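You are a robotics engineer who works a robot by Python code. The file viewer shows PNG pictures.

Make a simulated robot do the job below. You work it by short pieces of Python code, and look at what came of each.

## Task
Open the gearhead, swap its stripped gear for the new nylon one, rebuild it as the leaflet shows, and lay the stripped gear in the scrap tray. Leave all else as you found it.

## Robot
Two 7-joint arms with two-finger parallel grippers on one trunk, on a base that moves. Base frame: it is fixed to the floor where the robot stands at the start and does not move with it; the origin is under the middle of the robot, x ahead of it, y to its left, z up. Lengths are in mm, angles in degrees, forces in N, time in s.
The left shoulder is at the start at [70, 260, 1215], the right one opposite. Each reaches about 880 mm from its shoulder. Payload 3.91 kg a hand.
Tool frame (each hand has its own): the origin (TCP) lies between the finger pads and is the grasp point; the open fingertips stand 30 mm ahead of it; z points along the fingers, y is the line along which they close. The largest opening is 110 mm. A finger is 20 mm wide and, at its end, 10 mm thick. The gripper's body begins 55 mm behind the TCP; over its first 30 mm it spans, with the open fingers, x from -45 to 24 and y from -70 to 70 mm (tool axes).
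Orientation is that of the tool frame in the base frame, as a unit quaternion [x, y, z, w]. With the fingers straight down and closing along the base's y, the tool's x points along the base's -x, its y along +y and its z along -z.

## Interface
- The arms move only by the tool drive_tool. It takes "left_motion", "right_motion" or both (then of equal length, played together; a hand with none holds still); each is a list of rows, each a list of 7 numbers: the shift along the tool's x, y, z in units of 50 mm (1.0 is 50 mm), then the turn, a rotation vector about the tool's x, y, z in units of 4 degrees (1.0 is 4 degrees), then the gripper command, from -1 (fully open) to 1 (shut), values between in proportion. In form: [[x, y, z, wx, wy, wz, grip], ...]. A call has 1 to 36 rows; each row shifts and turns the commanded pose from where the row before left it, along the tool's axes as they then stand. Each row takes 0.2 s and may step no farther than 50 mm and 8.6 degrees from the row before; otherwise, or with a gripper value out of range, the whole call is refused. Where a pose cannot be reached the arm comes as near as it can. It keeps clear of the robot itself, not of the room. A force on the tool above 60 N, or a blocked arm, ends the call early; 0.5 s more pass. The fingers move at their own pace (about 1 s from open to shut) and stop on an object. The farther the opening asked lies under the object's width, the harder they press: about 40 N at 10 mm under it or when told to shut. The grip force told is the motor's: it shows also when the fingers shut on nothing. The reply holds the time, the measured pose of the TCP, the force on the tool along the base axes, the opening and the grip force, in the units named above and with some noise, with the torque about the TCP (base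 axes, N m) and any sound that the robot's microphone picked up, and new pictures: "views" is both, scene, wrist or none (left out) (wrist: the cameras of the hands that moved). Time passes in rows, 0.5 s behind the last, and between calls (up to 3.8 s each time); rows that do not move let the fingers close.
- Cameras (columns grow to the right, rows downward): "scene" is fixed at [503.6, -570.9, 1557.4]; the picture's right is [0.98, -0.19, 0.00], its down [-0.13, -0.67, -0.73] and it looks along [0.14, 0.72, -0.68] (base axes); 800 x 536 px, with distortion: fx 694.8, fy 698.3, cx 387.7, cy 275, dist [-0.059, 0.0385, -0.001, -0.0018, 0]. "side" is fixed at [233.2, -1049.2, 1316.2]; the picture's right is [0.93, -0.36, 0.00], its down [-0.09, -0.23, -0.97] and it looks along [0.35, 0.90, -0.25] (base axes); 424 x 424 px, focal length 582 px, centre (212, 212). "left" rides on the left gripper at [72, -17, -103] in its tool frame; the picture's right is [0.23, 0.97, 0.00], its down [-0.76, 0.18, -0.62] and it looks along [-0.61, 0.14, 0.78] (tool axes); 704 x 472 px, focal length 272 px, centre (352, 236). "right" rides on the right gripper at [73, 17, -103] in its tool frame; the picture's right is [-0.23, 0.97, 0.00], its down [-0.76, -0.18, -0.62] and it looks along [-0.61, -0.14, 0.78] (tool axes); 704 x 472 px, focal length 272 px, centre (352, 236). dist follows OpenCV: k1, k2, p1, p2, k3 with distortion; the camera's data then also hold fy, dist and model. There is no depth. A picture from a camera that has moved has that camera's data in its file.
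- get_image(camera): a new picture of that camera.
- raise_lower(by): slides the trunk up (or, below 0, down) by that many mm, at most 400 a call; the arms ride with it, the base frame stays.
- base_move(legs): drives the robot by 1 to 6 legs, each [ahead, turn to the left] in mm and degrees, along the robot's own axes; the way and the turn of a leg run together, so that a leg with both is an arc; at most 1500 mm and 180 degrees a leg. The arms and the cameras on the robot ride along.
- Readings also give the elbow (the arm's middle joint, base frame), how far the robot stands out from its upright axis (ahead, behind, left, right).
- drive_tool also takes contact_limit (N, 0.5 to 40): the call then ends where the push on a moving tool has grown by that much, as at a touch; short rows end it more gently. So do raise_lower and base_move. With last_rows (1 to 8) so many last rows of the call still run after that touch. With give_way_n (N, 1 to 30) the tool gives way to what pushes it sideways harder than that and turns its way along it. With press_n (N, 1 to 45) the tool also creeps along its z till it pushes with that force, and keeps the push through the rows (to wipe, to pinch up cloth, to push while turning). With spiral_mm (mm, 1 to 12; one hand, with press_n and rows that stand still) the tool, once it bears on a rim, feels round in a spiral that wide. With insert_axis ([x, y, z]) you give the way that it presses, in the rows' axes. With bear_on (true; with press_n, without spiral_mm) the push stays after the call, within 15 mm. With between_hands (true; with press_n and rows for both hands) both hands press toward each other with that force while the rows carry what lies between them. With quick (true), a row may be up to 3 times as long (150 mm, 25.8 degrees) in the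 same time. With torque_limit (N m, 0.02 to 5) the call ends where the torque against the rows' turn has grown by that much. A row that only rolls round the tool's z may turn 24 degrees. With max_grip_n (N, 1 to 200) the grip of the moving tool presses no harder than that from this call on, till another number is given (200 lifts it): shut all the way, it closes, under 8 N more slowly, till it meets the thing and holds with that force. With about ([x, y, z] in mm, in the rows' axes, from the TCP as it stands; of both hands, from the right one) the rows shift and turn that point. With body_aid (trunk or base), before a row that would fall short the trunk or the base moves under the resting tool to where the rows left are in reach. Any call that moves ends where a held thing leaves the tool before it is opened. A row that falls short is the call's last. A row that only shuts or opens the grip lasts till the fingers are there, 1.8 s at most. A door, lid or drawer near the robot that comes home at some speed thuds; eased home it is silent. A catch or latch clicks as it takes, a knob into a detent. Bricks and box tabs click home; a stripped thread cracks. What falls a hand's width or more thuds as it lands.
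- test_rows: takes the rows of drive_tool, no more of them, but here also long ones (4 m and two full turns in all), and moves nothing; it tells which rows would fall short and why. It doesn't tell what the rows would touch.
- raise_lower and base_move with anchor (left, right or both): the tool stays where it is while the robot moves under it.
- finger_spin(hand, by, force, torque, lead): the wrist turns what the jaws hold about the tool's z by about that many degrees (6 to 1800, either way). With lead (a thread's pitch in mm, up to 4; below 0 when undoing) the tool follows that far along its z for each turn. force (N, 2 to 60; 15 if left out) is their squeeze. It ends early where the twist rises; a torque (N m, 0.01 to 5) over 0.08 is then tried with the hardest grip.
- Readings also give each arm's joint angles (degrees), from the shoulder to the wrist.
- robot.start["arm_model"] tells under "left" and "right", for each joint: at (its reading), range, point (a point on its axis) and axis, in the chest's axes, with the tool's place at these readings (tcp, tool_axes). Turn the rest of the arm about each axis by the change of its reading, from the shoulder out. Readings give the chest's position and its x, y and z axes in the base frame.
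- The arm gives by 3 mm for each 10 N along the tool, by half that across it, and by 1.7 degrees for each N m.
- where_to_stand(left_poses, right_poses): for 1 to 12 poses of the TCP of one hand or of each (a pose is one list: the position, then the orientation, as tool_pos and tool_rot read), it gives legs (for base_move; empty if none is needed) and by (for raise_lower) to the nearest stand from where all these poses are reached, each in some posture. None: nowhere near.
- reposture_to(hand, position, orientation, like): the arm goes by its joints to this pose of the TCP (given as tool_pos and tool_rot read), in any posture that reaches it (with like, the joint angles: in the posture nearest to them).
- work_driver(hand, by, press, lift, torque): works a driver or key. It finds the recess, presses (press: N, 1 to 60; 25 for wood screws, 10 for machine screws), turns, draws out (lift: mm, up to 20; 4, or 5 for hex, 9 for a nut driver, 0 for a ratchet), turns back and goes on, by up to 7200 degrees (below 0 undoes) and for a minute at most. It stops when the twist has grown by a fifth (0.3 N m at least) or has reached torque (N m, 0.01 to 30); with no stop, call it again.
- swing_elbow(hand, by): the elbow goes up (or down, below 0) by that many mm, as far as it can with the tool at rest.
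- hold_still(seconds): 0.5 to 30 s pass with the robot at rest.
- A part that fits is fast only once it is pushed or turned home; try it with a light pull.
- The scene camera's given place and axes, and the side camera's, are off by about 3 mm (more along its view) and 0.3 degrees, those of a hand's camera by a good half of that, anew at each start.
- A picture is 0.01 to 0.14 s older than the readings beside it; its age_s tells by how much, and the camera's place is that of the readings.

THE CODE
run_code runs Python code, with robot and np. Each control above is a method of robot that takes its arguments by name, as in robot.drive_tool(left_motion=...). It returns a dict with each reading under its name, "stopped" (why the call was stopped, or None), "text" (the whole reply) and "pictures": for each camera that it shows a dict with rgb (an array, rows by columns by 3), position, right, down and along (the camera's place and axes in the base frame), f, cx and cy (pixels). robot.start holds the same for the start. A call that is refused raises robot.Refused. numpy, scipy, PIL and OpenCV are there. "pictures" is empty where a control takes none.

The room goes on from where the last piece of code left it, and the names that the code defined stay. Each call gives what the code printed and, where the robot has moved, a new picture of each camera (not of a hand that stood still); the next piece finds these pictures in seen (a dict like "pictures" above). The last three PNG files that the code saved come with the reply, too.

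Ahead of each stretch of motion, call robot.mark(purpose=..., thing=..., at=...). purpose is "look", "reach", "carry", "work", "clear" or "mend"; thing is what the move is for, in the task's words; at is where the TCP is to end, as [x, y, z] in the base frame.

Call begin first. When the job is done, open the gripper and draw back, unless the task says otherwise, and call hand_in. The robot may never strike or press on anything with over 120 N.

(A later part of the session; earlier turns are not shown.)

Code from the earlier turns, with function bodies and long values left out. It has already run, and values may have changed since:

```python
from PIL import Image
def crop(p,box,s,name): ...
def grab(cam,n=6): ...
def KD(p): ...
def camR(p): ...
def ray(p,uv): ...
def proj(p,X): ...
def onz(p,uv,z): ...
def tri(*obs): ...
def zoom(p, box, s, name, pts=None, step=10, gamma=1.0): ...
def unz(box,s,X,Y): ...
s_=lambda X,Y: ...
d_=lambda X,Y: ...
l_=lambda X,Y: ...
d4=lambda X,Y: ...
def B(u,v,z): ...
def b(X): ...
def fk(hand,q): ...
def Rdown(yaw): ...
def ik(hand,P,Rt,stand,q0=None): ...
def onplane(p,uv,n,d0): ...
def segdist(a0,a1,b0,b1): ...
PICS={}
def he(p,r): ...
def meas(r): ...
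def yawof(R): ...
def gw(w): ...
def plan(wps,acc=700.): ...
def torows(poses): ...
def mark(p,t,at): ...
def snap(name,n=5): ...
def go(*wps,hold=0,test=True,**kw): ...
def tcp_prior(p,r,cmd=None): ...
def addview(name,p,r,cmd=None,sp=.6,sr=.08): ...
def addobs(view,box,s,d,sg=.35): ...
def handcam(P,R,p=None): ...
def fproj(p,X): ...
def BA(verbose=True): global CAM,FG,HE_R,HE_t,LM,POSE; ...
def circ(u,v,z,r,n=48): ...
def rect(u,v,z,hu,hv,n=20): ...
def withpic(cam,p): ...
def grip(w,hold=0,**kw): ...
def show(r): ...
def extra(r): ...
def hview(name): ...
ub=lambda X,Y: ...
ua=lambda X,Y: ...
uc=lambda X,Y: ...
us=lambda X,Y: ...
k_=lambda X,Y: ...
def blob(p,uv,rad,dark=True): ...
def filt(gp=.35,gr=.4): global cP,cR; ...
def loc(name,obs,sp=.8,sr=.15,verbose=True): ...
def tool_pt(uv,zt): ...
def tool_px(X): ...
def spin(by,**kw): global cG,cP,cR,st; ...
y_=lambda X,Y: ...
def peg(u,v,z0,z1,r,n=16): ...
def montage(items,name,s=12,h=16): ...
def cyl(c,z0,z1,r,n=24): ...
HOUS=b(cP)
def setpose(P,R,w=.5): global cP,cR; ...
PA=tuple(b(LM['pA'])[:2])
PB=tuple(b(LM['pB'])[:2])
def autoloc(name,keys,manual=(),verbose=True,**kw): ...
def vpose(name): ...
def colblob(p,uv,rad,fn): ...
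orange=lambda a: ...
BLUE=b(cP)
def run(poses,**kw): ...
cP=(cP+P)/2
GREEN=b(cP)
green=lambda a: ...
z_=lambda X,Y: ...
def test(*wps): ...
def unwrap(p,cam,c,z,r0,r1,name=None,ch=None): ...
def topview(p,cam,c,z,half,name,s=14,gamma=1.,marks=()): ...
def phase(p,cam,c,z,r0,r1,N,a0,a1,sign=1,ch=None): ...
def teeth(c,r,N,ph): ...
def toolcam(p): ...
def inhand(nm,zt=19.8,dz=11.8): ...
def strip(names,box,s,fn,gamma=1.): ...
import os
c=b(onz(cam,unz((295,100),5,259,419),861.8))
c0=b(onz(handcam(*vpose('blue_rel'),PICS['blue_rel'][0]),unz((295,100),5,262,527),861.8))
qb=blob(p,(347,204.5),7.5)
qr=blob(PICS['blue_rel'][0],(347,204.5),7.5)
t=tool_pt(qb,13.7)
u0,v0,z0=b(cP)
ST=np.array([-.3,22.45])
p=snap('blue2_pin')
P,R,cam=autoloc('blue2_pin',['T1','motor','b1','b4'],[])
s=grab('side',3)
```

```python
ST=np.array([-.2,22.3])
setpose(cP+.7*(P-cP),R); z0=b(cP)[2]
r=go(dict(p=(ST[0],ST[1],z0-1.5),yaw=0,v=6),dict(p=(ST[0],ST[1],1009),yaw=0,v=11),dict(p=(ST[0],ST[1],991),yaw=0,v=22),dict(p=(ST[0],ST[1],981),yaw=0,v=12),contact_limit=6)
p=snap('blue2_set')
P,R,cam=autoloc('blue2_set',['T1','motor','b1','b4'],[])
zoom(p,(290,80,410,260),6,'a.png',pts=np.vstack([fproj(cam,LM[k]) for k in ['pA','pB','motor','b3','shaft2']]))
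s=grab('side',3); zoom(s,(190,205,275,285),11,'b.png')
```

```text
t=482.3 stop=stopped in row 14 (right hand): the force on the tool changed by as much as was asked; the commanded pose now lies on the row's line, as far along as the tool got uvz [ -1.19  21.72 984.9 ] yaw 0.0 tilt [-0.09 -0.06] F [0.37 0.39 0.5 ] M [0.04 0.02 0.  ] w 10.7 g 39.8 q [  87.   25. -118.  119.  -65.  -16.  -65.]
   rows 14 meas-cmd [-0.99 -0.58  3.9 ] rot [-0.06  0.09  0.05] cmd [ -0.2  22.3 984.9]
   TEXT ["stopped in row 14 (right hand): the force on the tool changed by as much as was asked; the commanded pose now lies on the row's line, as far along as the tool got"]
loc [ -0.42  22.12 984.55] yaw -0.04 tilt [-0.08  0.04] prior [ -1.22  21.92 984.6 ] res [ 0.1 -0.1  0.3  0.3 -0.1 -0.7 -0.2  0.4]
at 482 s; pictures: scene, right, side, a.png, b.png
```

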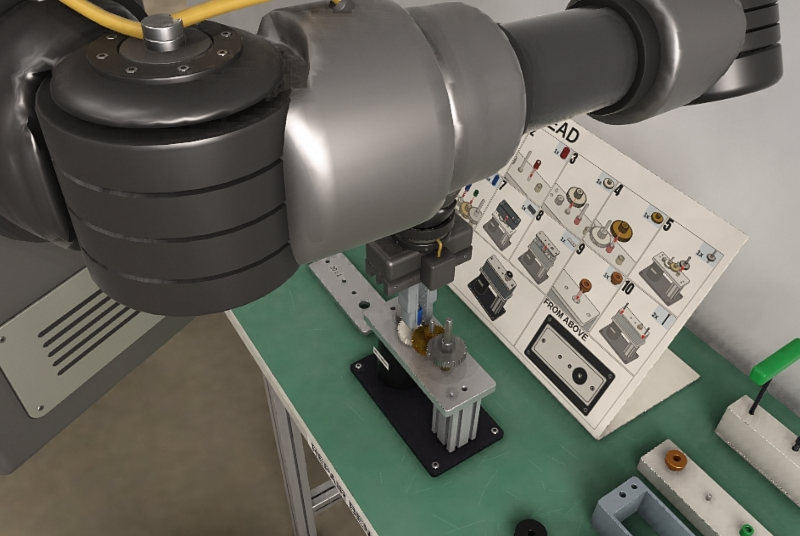

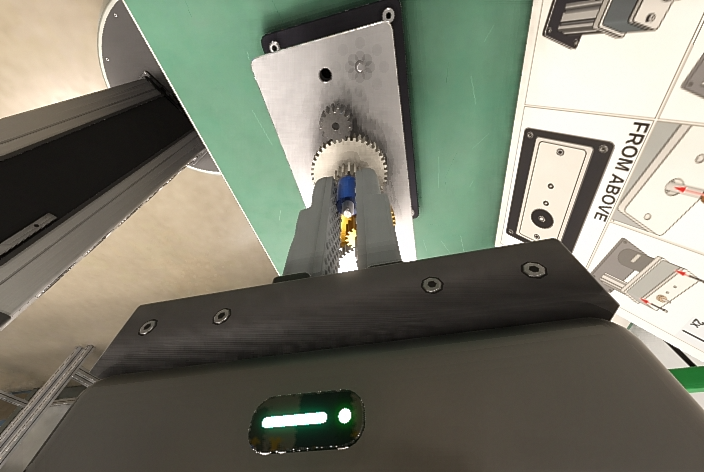

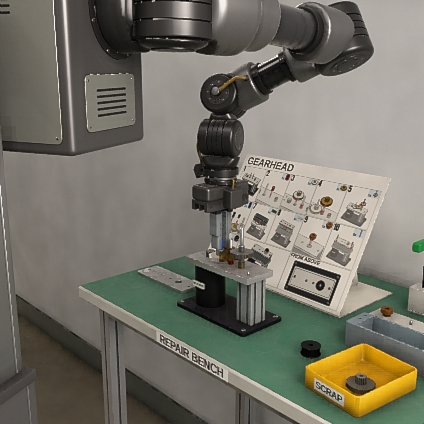

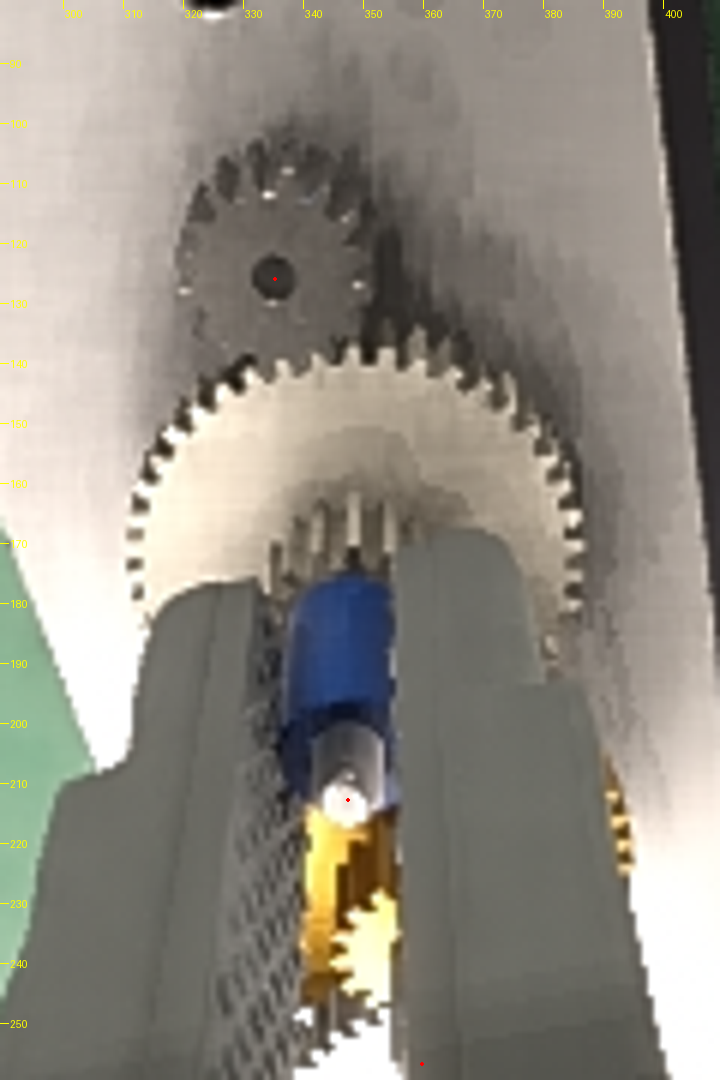

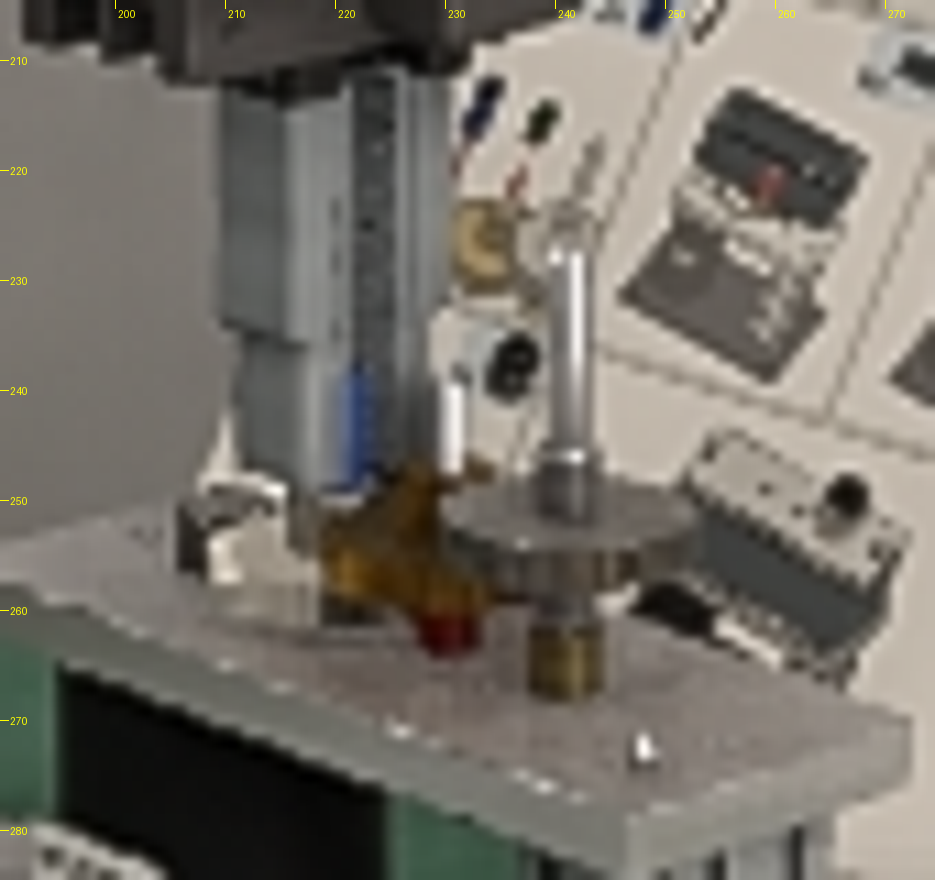

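```python
mark('clear','blue spacer',(PA[0],PA[1],1060))
r=grip(24); p=snap('blue2_rel',3)
u0,v0,z0=b(cP); filt(.3,.5)
mark('reach','green spacer',GREEN)
r=go(dict(p=(u0,v0,1012),keep=True,v=100),dict(p=(u0,v0,1070),yaw=0,r=22),dict(p=(183.3,-350.8,1030),yaw=0,r=65),dict(p=(183.3,-350.8,905),yaw=0,v=180),dict(p=(183.3,-350.8,895),yaw=0,v=25))
p=snap('green2_pre')
strip(['green2_pre','green_rel','green_set'],(295,100,405,260),5,'a.png'); 
strip(['green_low','green_grip','blue2_rel'],(295,100,405,260),5,'b.png'); os.remove('t.png')
```

```text
t=483.0 stop=None uvz [  0.79  24.59 984.5 ] yaw 0.0 tilt [-0.09 -0.06] F [-0.08 -0.57  0.31] M [-0.01 -0.01 -0.04] w 23.7 g 0.0 q [  87.   25. -118.  119.  -65.  -16.  -65.]
   rows 1 meas-cmd [ 0.99  2.29 -0.4 ] rot [-0.06  0.09  0.05] cmd [ -0.2  22.3 984.9]
t=487.2 stop=None uvz [ 183.41 -351.86  895.  ] yaw 0.0 tilt [0. 0.] F [ 0.08  1.04 -0.2 ] M [ 0.01  0.02 -0.01] w 23.7 g 0.0 q [  77.   65. -123.   75.  -44.    5. -142.]
   rows 19 meas-cmd [ 0.11 -1.06  0.  ] rot [0.   0.   0.05] cmd [ 183.3 -350.8  895. ]
at 487 s; pictures: scene, right, side, a.png, b.png
```

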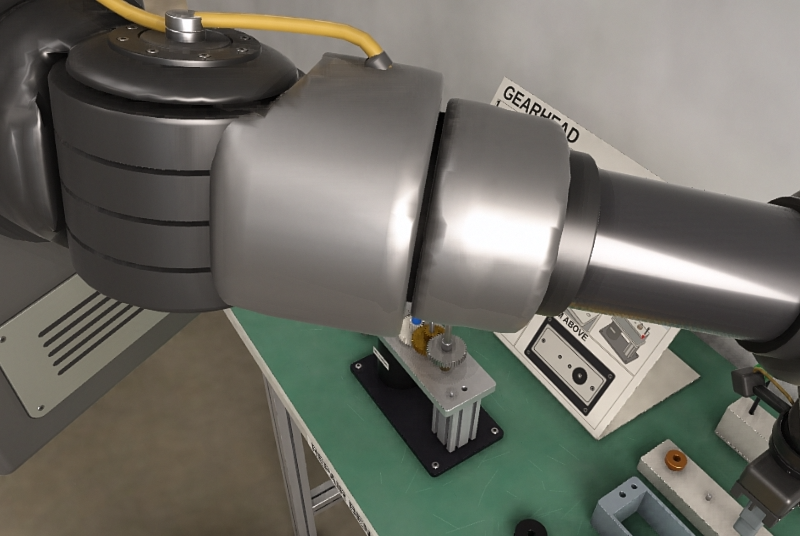

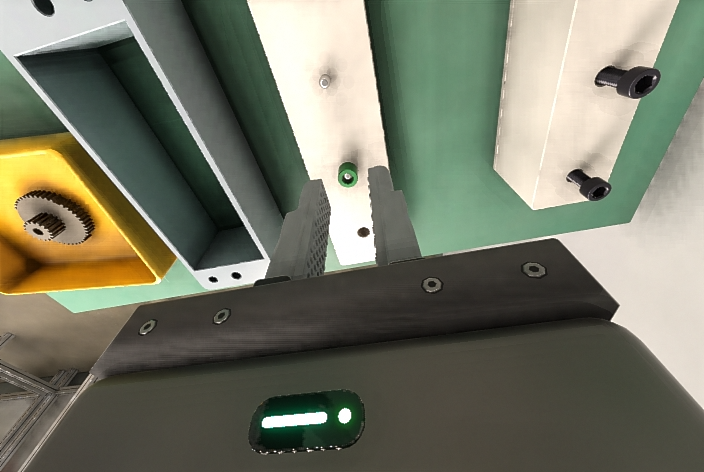

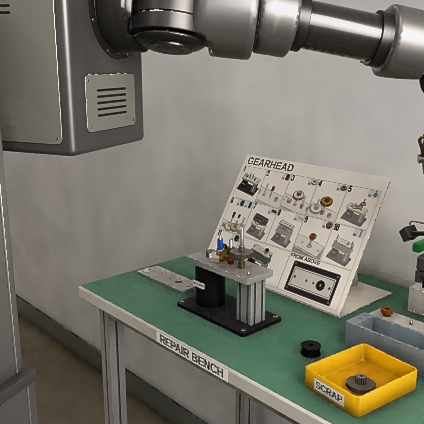

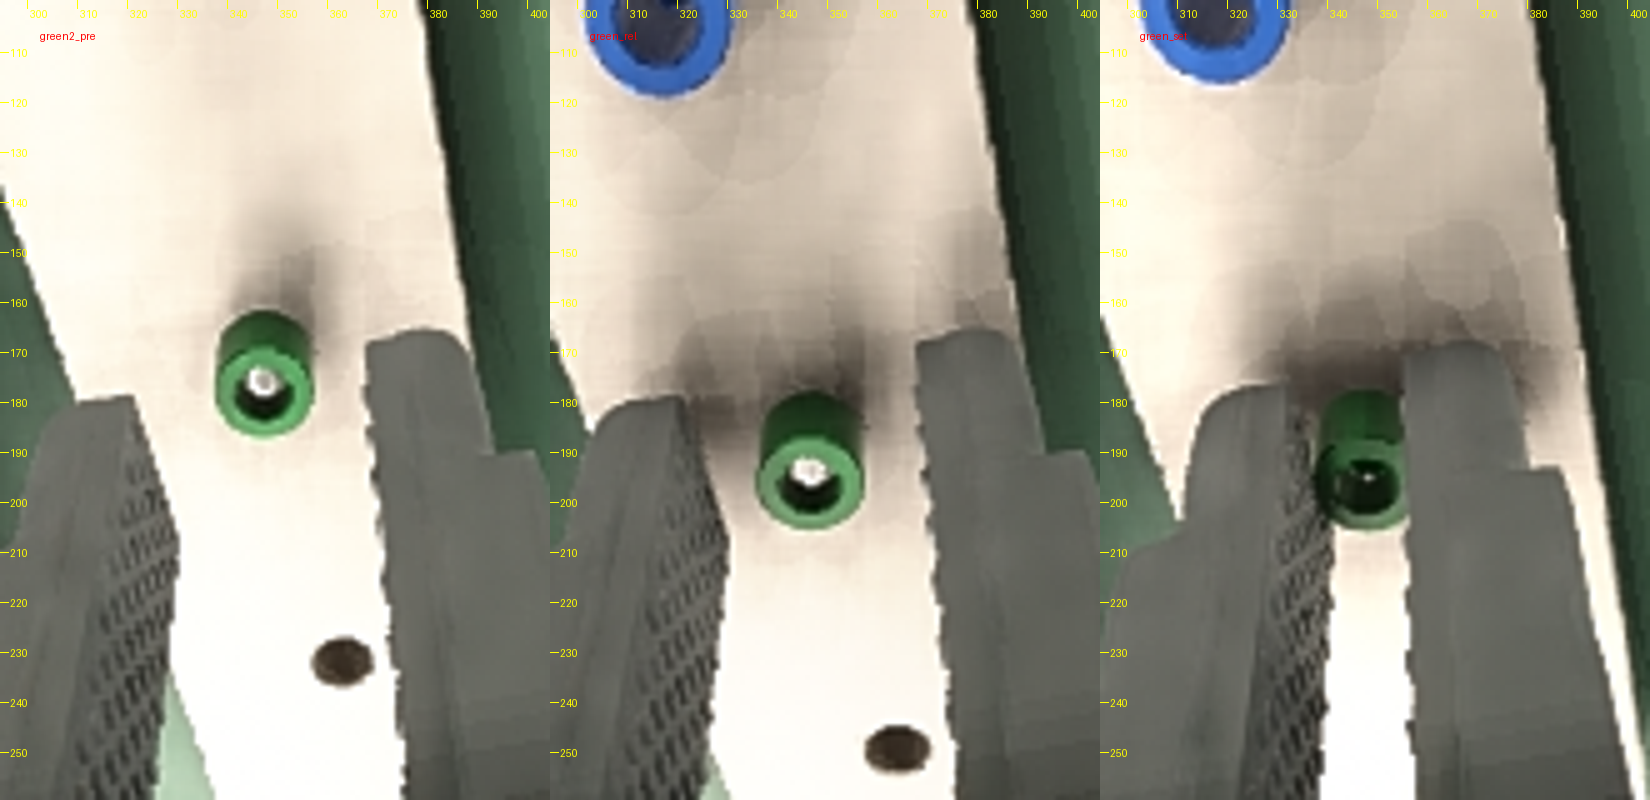

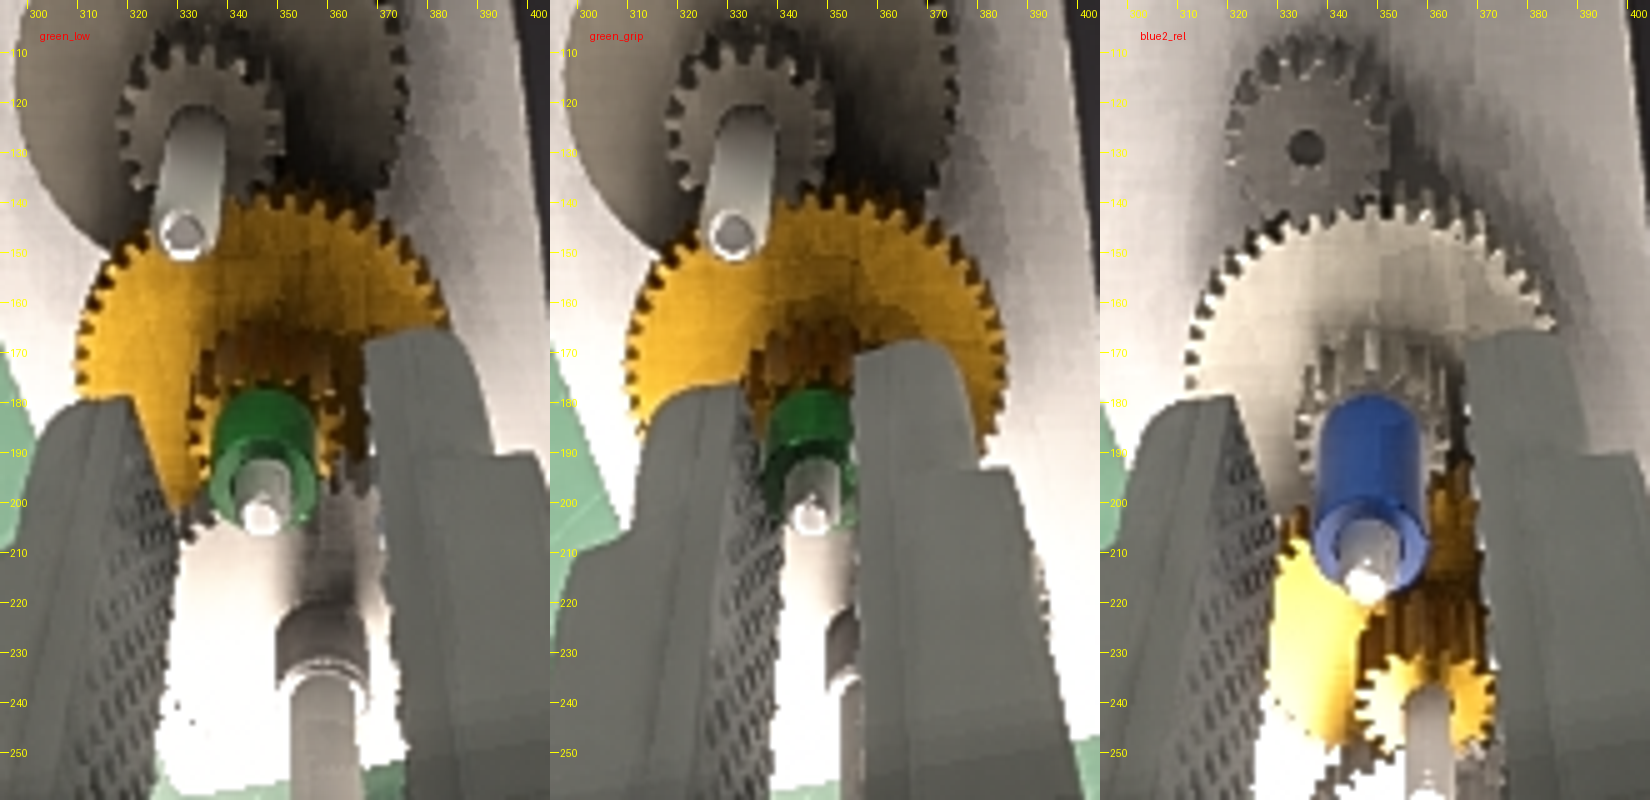

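```python
P,R=vpose('green2_pre'); cam=handcam(P,R,PICS['green2_pre'][0]); c=b(onz(cam,unz((295,100),5,264,391),853.2)); print(b(P),c, b(onz(cam,blob(PICS['green2_pre'][0],(363,232),8),840.93)),b(LM['rhole']))
setpose(cP+.6*(P-cP),R)
r=go(dict(p=(c[0]+.2,c[1],883),yaw=0,v=60),dict(p=(c[0]+.2,c[1],875.8),yaw=0,v=25),contact_limit=4)
p=snap('green2_low')
gfn=lambda a: np.clip(((a[...,1]-a[...,0])/(a[...,1]+20)-.12)/.15,0,1)
qb=colblob(p,(347,192),15,gfn); qr=colblob(PICS['green_rel'][0],(347,192),15,gfn); print(qb,qr,tool_pt(qb,28.5),tool_pt(qr,28.5))
t=tool_pt(qb,28.5)
if abs(t[1]+.3)<1.0 and abs(t[0])<2:
    r=grip(0,max_grip_n=200); p=snap('green2_grip'); strip(['green2_low','green2_grip','green_set'],(295,100,405,260),5,'a.png')
else: strip(['green2_low','green_rel'],(295,100,405,260),5,'a.png')
os.remove('t.png')
```

```text
[ 182.83 -351.99  894.9 ] [ 182.53 -351.    853.2 ] [ 182.05 -401.78  840.93] [ 183.06 -400.81  840.93]
t=488.4 stop=None uvz [ 182.66 -350.49  874.4 ] yaw 0.0 tilt [0. 0.] F [ 0.11  0.28 -0.5 ] M [-0.01  0.01  0.  ] w 23.7 g 0.0 q [  73.   63. -123.   72.  -42.    6. -142.]
   rows 3 meas-cmd [-0.07  0.51 -1.4 ] rot [0.   0.   0.05] cmd [ 182.73 -351.    875.8 ]
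[348.6  192.44] [346.73 191.92] [-1.45 -0.01 28.5 ] [-0.9  -0.94 28.5 ]
t=488.9 stop=None uvz [ 183.3  -351.06  876.1 ] yaw 0.0 tilt [0. 0.] F [-0.33 -0.02  0.12] M [-0.04  0.01  0.02] w 10.6 g 39.9 q [  73.   63. -123.   72.  -42.    6. -142.]
   rows 1 meas-cmd [ 0.56 -0.06  0.3 ] rot [0.   0.   0.05] cmd [ 182.73 -351.    875.8 ]
at 489 s; pictures: scene, right, side, a.png
```

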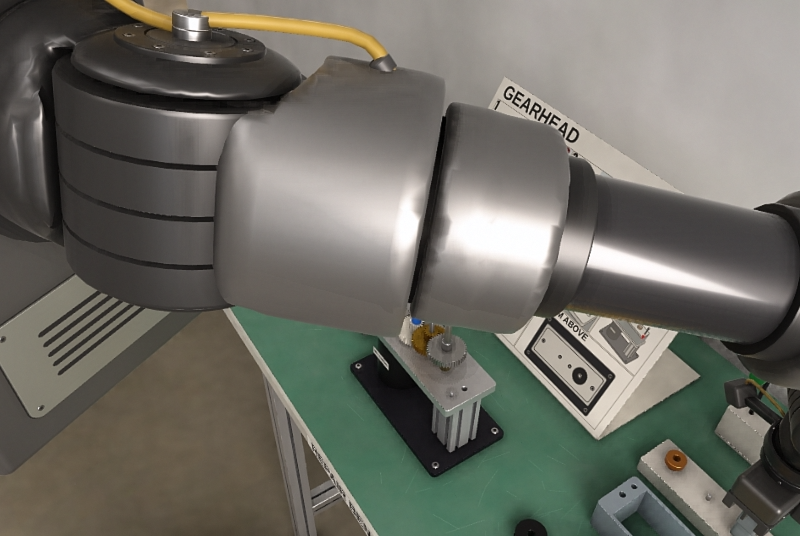

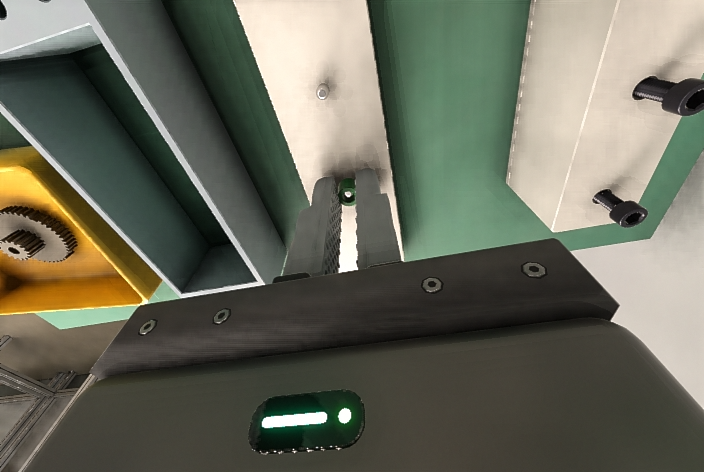

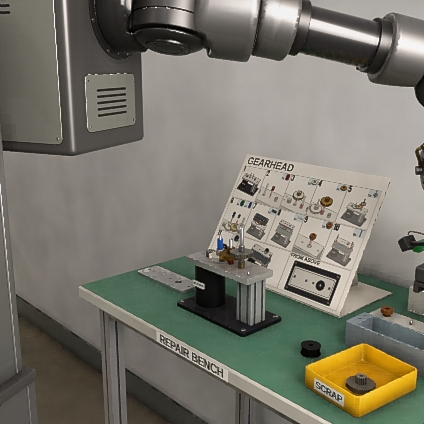

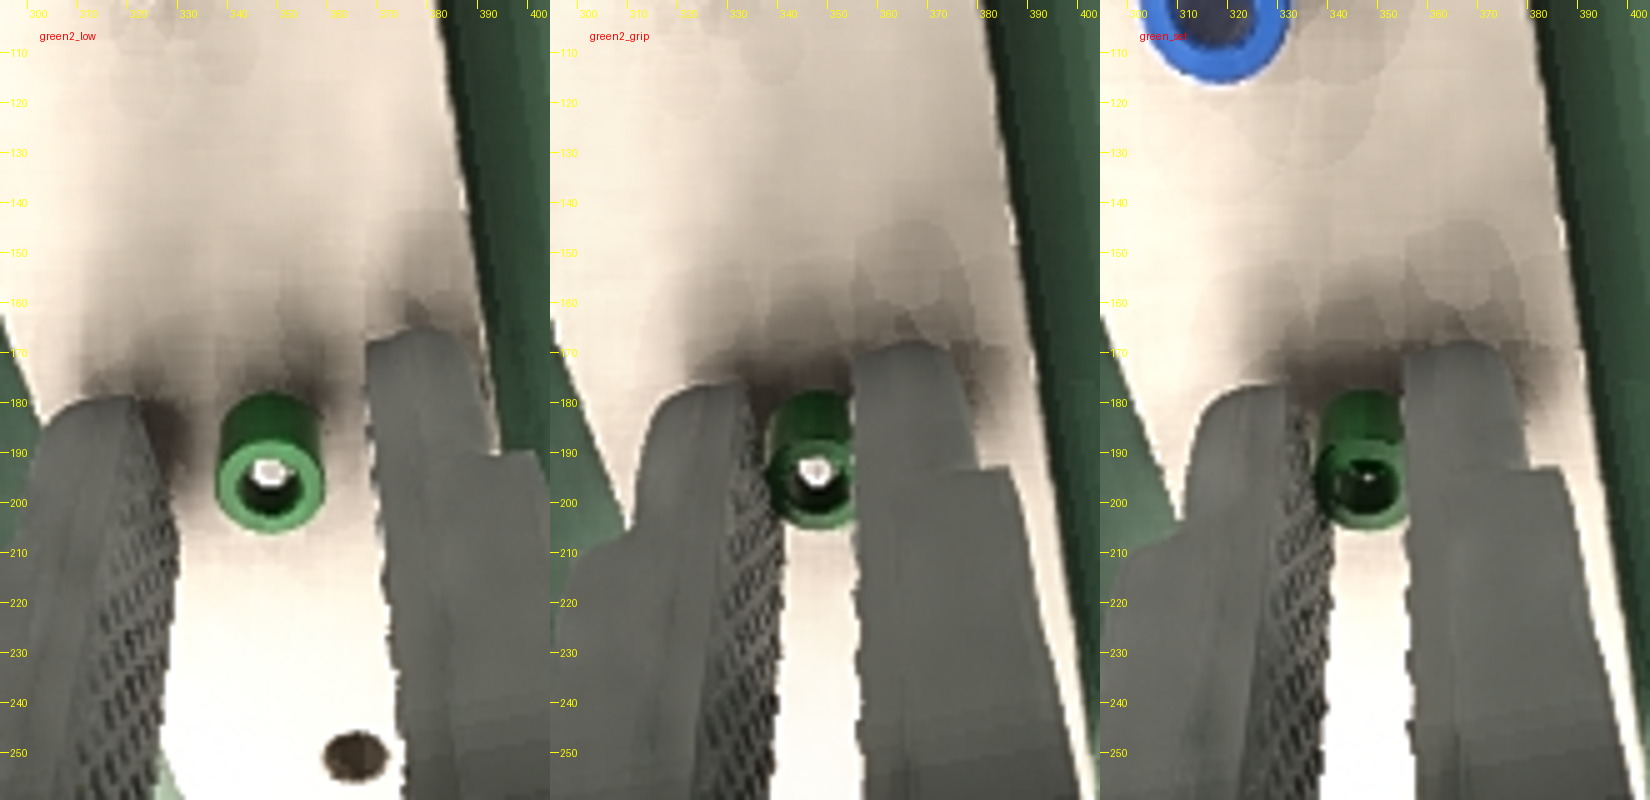

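```python
u0,v0,z0=b(cP); ST=np.array([-.4,-7.85])
mark('carry','green spacer',(ST[0],ST[1],994))
r=go(dict(p=(u0,v0,z0+12),keep=True,v=50),dict(p=(u0,v0,1020),r=60),dict(p=(30,-45,1075),yaw=0,r=25),dict(p=(ST[0],ST[1],1066),yaw=0,r=14,v=150),dict(p=(ST[0],ST[1],1030),yaw=0,v=90),dict(p=(ST[0],ST[1],1019),yaw=0,v=20),hold=1)
p=snap('green2_pin')
P,R,cam=autoloc('green2_pin',['T1','motor'],[])
zoom(p,(290,30,420,240),5,'a.png',pts=np.vstack([fproj(cam,LM[k]) for k in ['pA','pB','motor','b3','shaft2']]))
s=grab('side',3); zoom(s,(190,205,275,285),11,'b.png')
```

```text
t=493.3 stop=None uvz [   0.34   -6.57 1019.  ] yaw 0.0 tilt [0. 0.] F [-0.07 -0.19  0.5 ] M [-0.01  0.    0.03] w 10.6 g 40.6 q [  92.   30. -118.  127.  -67.  -14.  -63.]
   rows 21 meas-cmd [0.74 1.28 0.  ] rot [0.   0.   0.05] cmd [  -0.4    -7.85 1019.  ]
loc [   0.35   -7.34 1018.92] yaw 0.07 tilt [0.06 0.02] prior [   0.09   -7.05 1018.93] res [0.1 0.1]
at 493 s; pictures: scene, right, side, a.png, b.png
```

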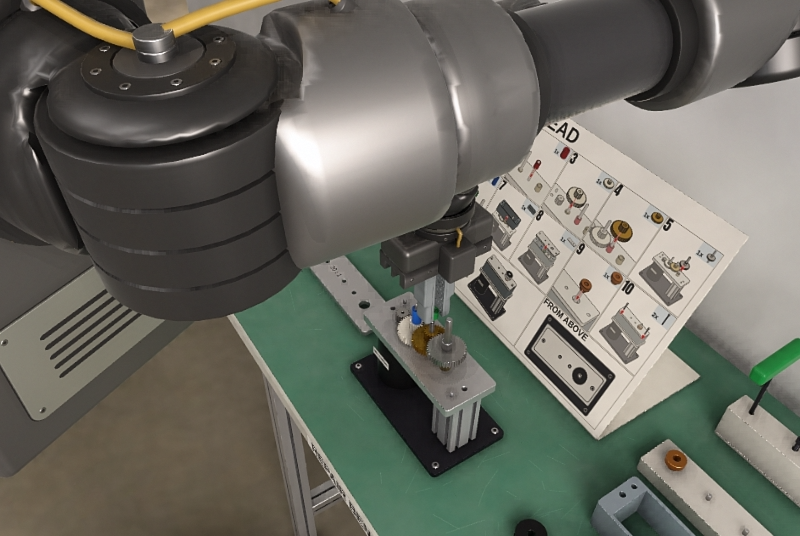

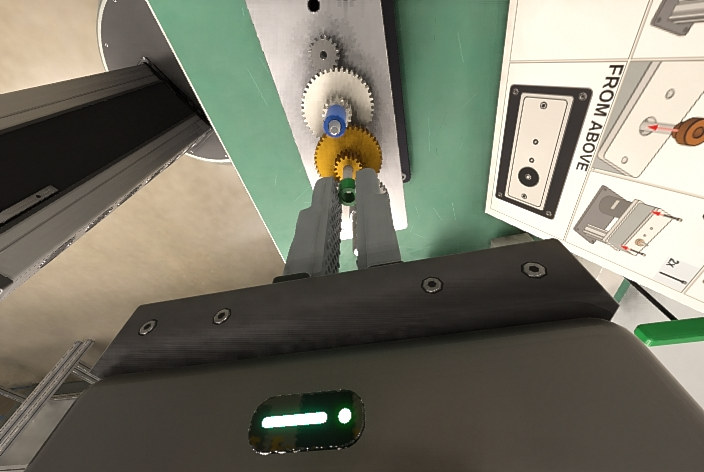

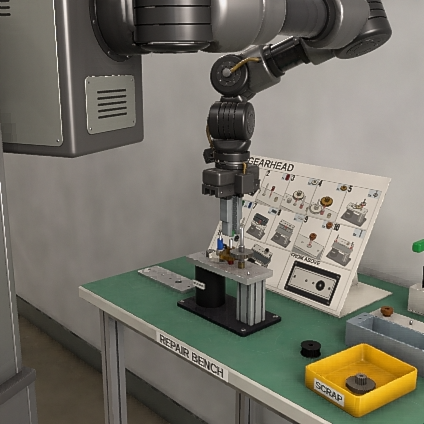

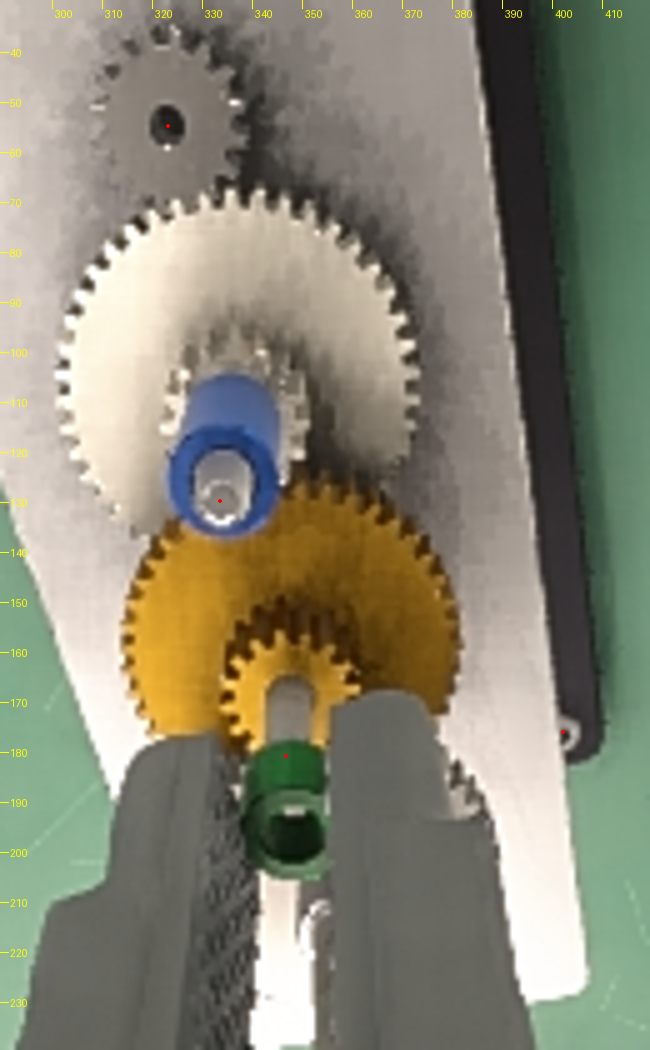

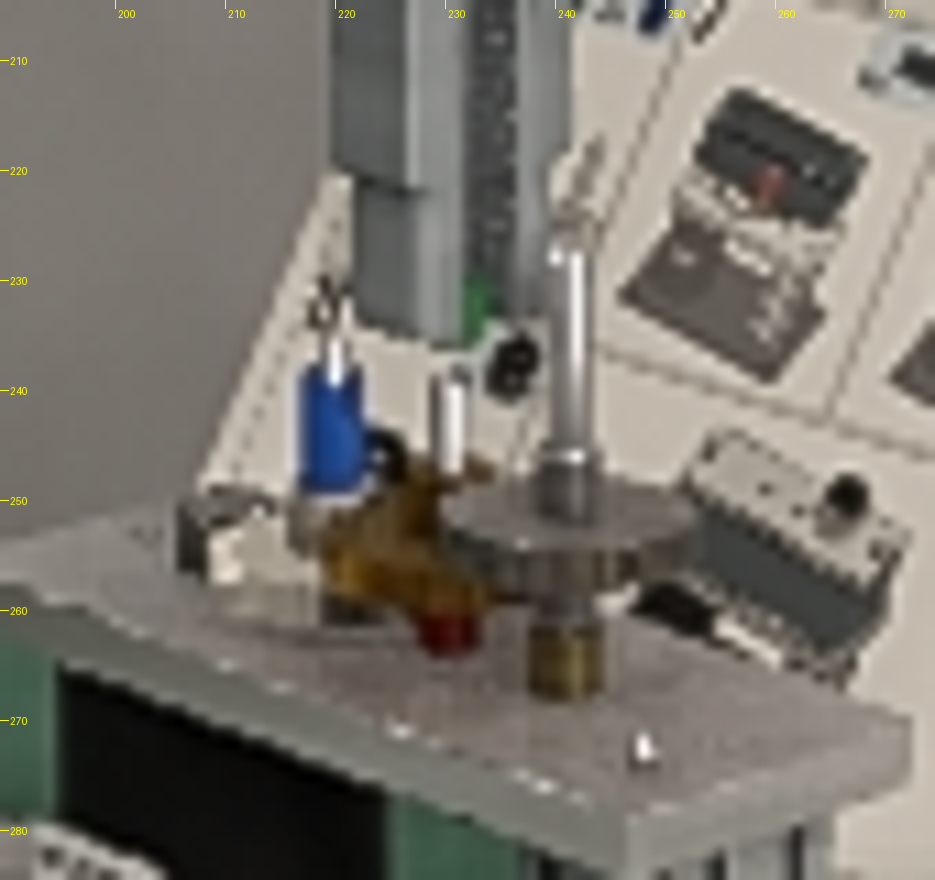

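```python
setpose(cP+.7*(P-cP),R); z0=b(cP)[2]
r=go(dict(p=(ST[0],ST[1],z0-2),yaw=0,v=8),dict(p=(ST[0],ST[1],1008),yaw=0,v=11),dict(p=(ST[0],ST[1],1000),yaw=0,v=20),dict(p=(ST[0],ST[1],990),yaw=0,v=12),contact_limit=6)
p=snap('green2_set')
P,R,cam=autoloc('green2_set',['T1','motor'],[])
zoom(p,(290,30,420,240),5,'a.png',pts=np.vstack([fproj(cam,LM[k]) for k in ['pA','pB','motor','b3','shaft2']]))
s=grab('side',3); zoom(s,(190,205,275,285),11,'b.png')
```

```text
t=496.3 stop=stopped in row 12 (right hand): the force on the tool changed by as much as was asked; the commanded pose now lies on the row's line, as far along as the tool got uvz [ -0.37  -6.73 994.9 ] yaw 0.0 tilt [0. 0.] F [1.33 1.2  0.9 ] M [-0.01  0.    0.01] w 10.6 g 39.8 q [  89.   30. -119.  124.  -66.  -17.  -65.]
   rows 12 meas-cmd [0.03 1.12 4.9 ] rot [0.   0.   0.05] cmd [ -0.4   -7.85 994.9 ]
   TEXT ["stopped in row 12 (right hand): the force on the tool changed by as much as was asked; the commanded pose now lies on the row's line, as far along as the tool got"]
loc [ -0.88  -7.15 995.09] yaw 0.02 tilt [0.05 0.01] prior [ -1.06  -7.06 995.1 ] res [0.1 0. ]
at 496 s; pictures: scene, right, side, a.png, b.png
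```

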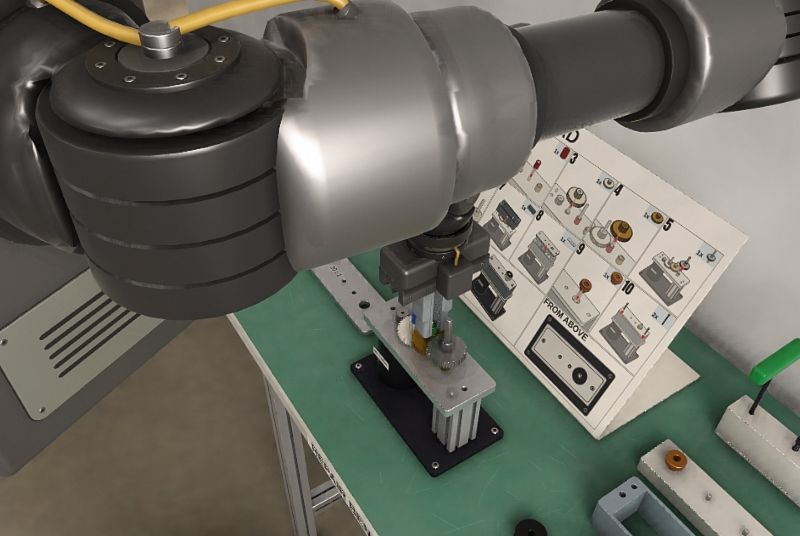

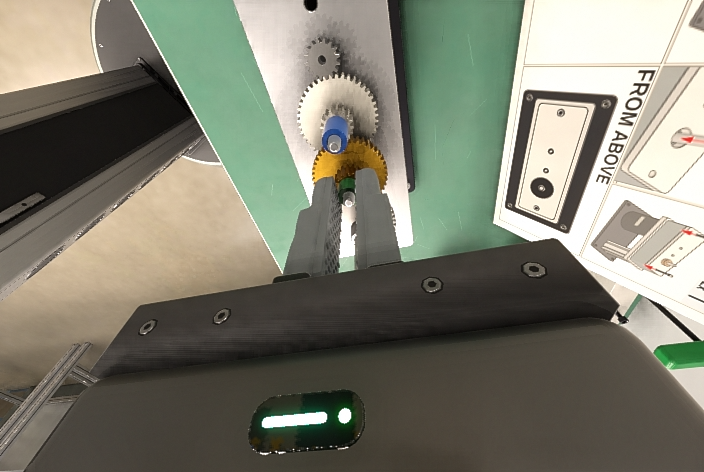

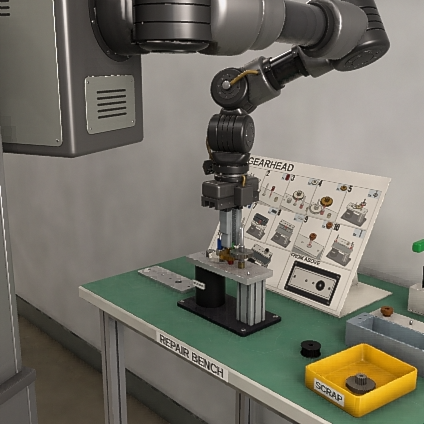

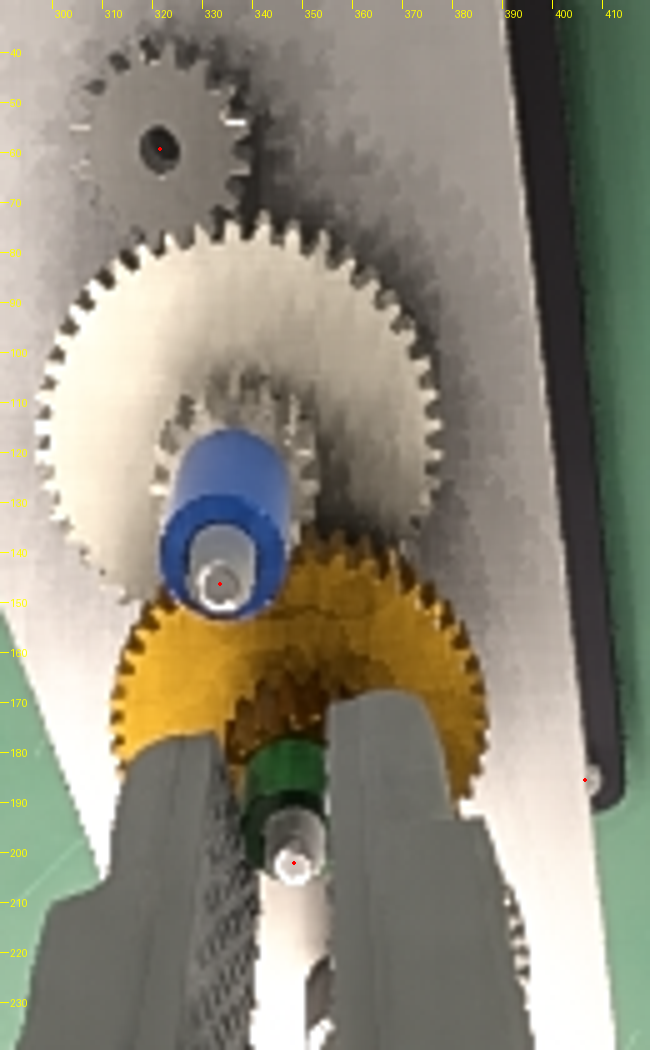

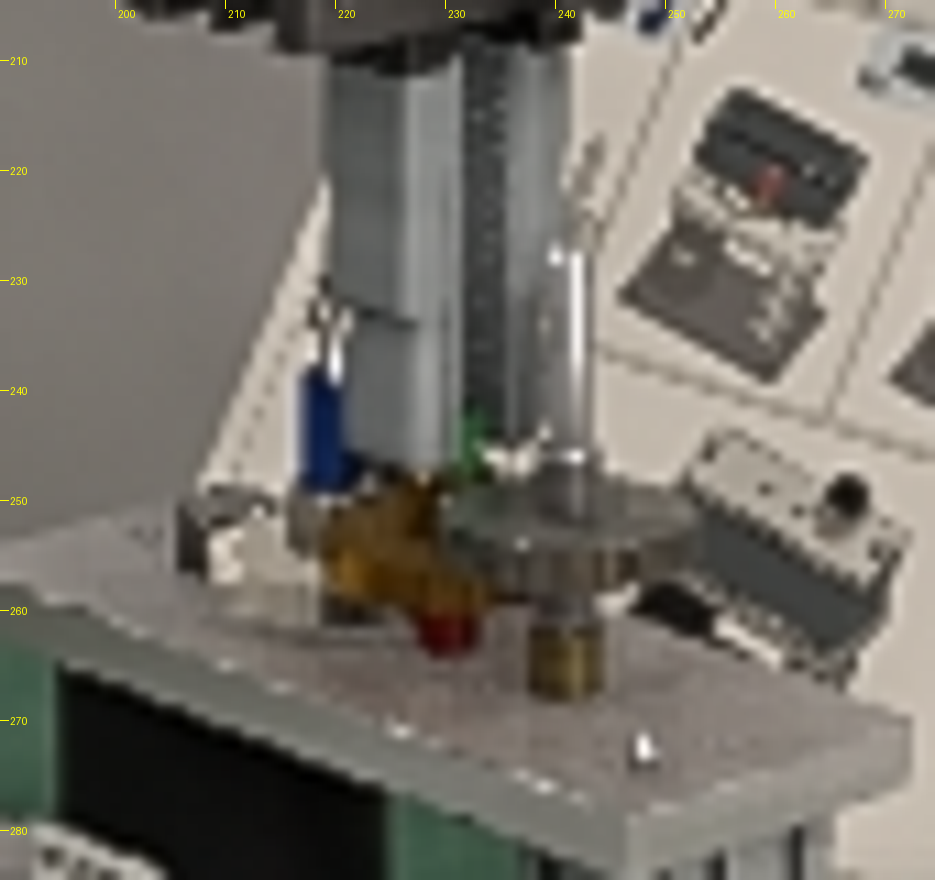

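```python
for n in ['hous_low','hous_grip','hous_up','hous_tab','hous_set','hous_rel']:
    P_,R_=vpose(n); print(n,b(P_),round(yawof(R_),2),PICS[n][1]['right_width'])
WH=PICS['hous_rel'][1]['right_width']
mark('clear','green spacer',(PB[0],PB[1],1060))
r=grip(24); p=snap('green2_rel',3)
u0,v0,z0=b(cP); filt(.3,.5)
mark('reach','housing',HOUS)
r=go(dict(p=(u0,v0,1022),keep=True,v=100),dict(p=(u0,v0,1072),yaw=0,r=20),dict(p=(HOUS[0],HOUS[1],1040),yaw=-.23,r=70,w=round(WH)),dict(p=(HOUS[0],HOUS[1],912),yaw=-.23,v=180),dict(p=(HOUS[0],HOUS[1],902),yaw=-.23,v=25))
p=snap('hous2_pre')
Image.fromarray(np.vstack([np.hstack([PICS[a][0]['rgb'][:300] for a in row]) for row in [['hous_grip','hous_up'],['hous_set','hous_rel']]])).save('a.png')
strip(['green2_rel','green_low'],(280,60,420,260),5,'b.png'); os.remove('t.png')
```

```text
hous_low [  0.28  -0.41 978.58] -0.22 69.7
hous_grip [ -0.17  -1.38 978.08] -0.22 59.9
hous_up [   0.61   -0.65 1022.51] -0.23 59.9
hous_tab [  90.58 -325.86  884.77] -0.32 59.9
hous_set [  89.8  -326.31  870.57] -0.21 59.9
hous_rel [  90.32 -326.19  870.47] -0.21 71.8
t=496.8 stop=None uvz [ -0.18  -6.8  994.6 ] yaw 0.0 tilt [0. 0.] F [ 0.47 -0.06  0.62] M [ 0.04 -0.01 -0.03] w 23.7 g 0.1 q [  89.   30. -119.  124.  -66.  -17.  -65.]
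   rows 1 meas-cmd [ 0.22  1.05 -0.3 ] rot [0.   0.   0.05] cmd [ -0.4   -7.85 994.9 ]
t=500.6 stop=None uvz [  88.93 -326.08  901.4 ] yaw -0.4 tilt [ 0.32 -0.06] F [ 0.21  1.1  -0.3 ] M [-0.01  0.    0.03] w 72.4 g 0.1 q [  76.   74. -123.  100.  -45.  -11. -133.]
   rows 17 meas-cmd [-1.48 -0.32 -0.6 ] rot [-0.06 -0.32 -0.2 ] cmd [  90.41 -325.76  902.  ]
at 501 s; pictures: scene, right, side, a.png, b.png
```

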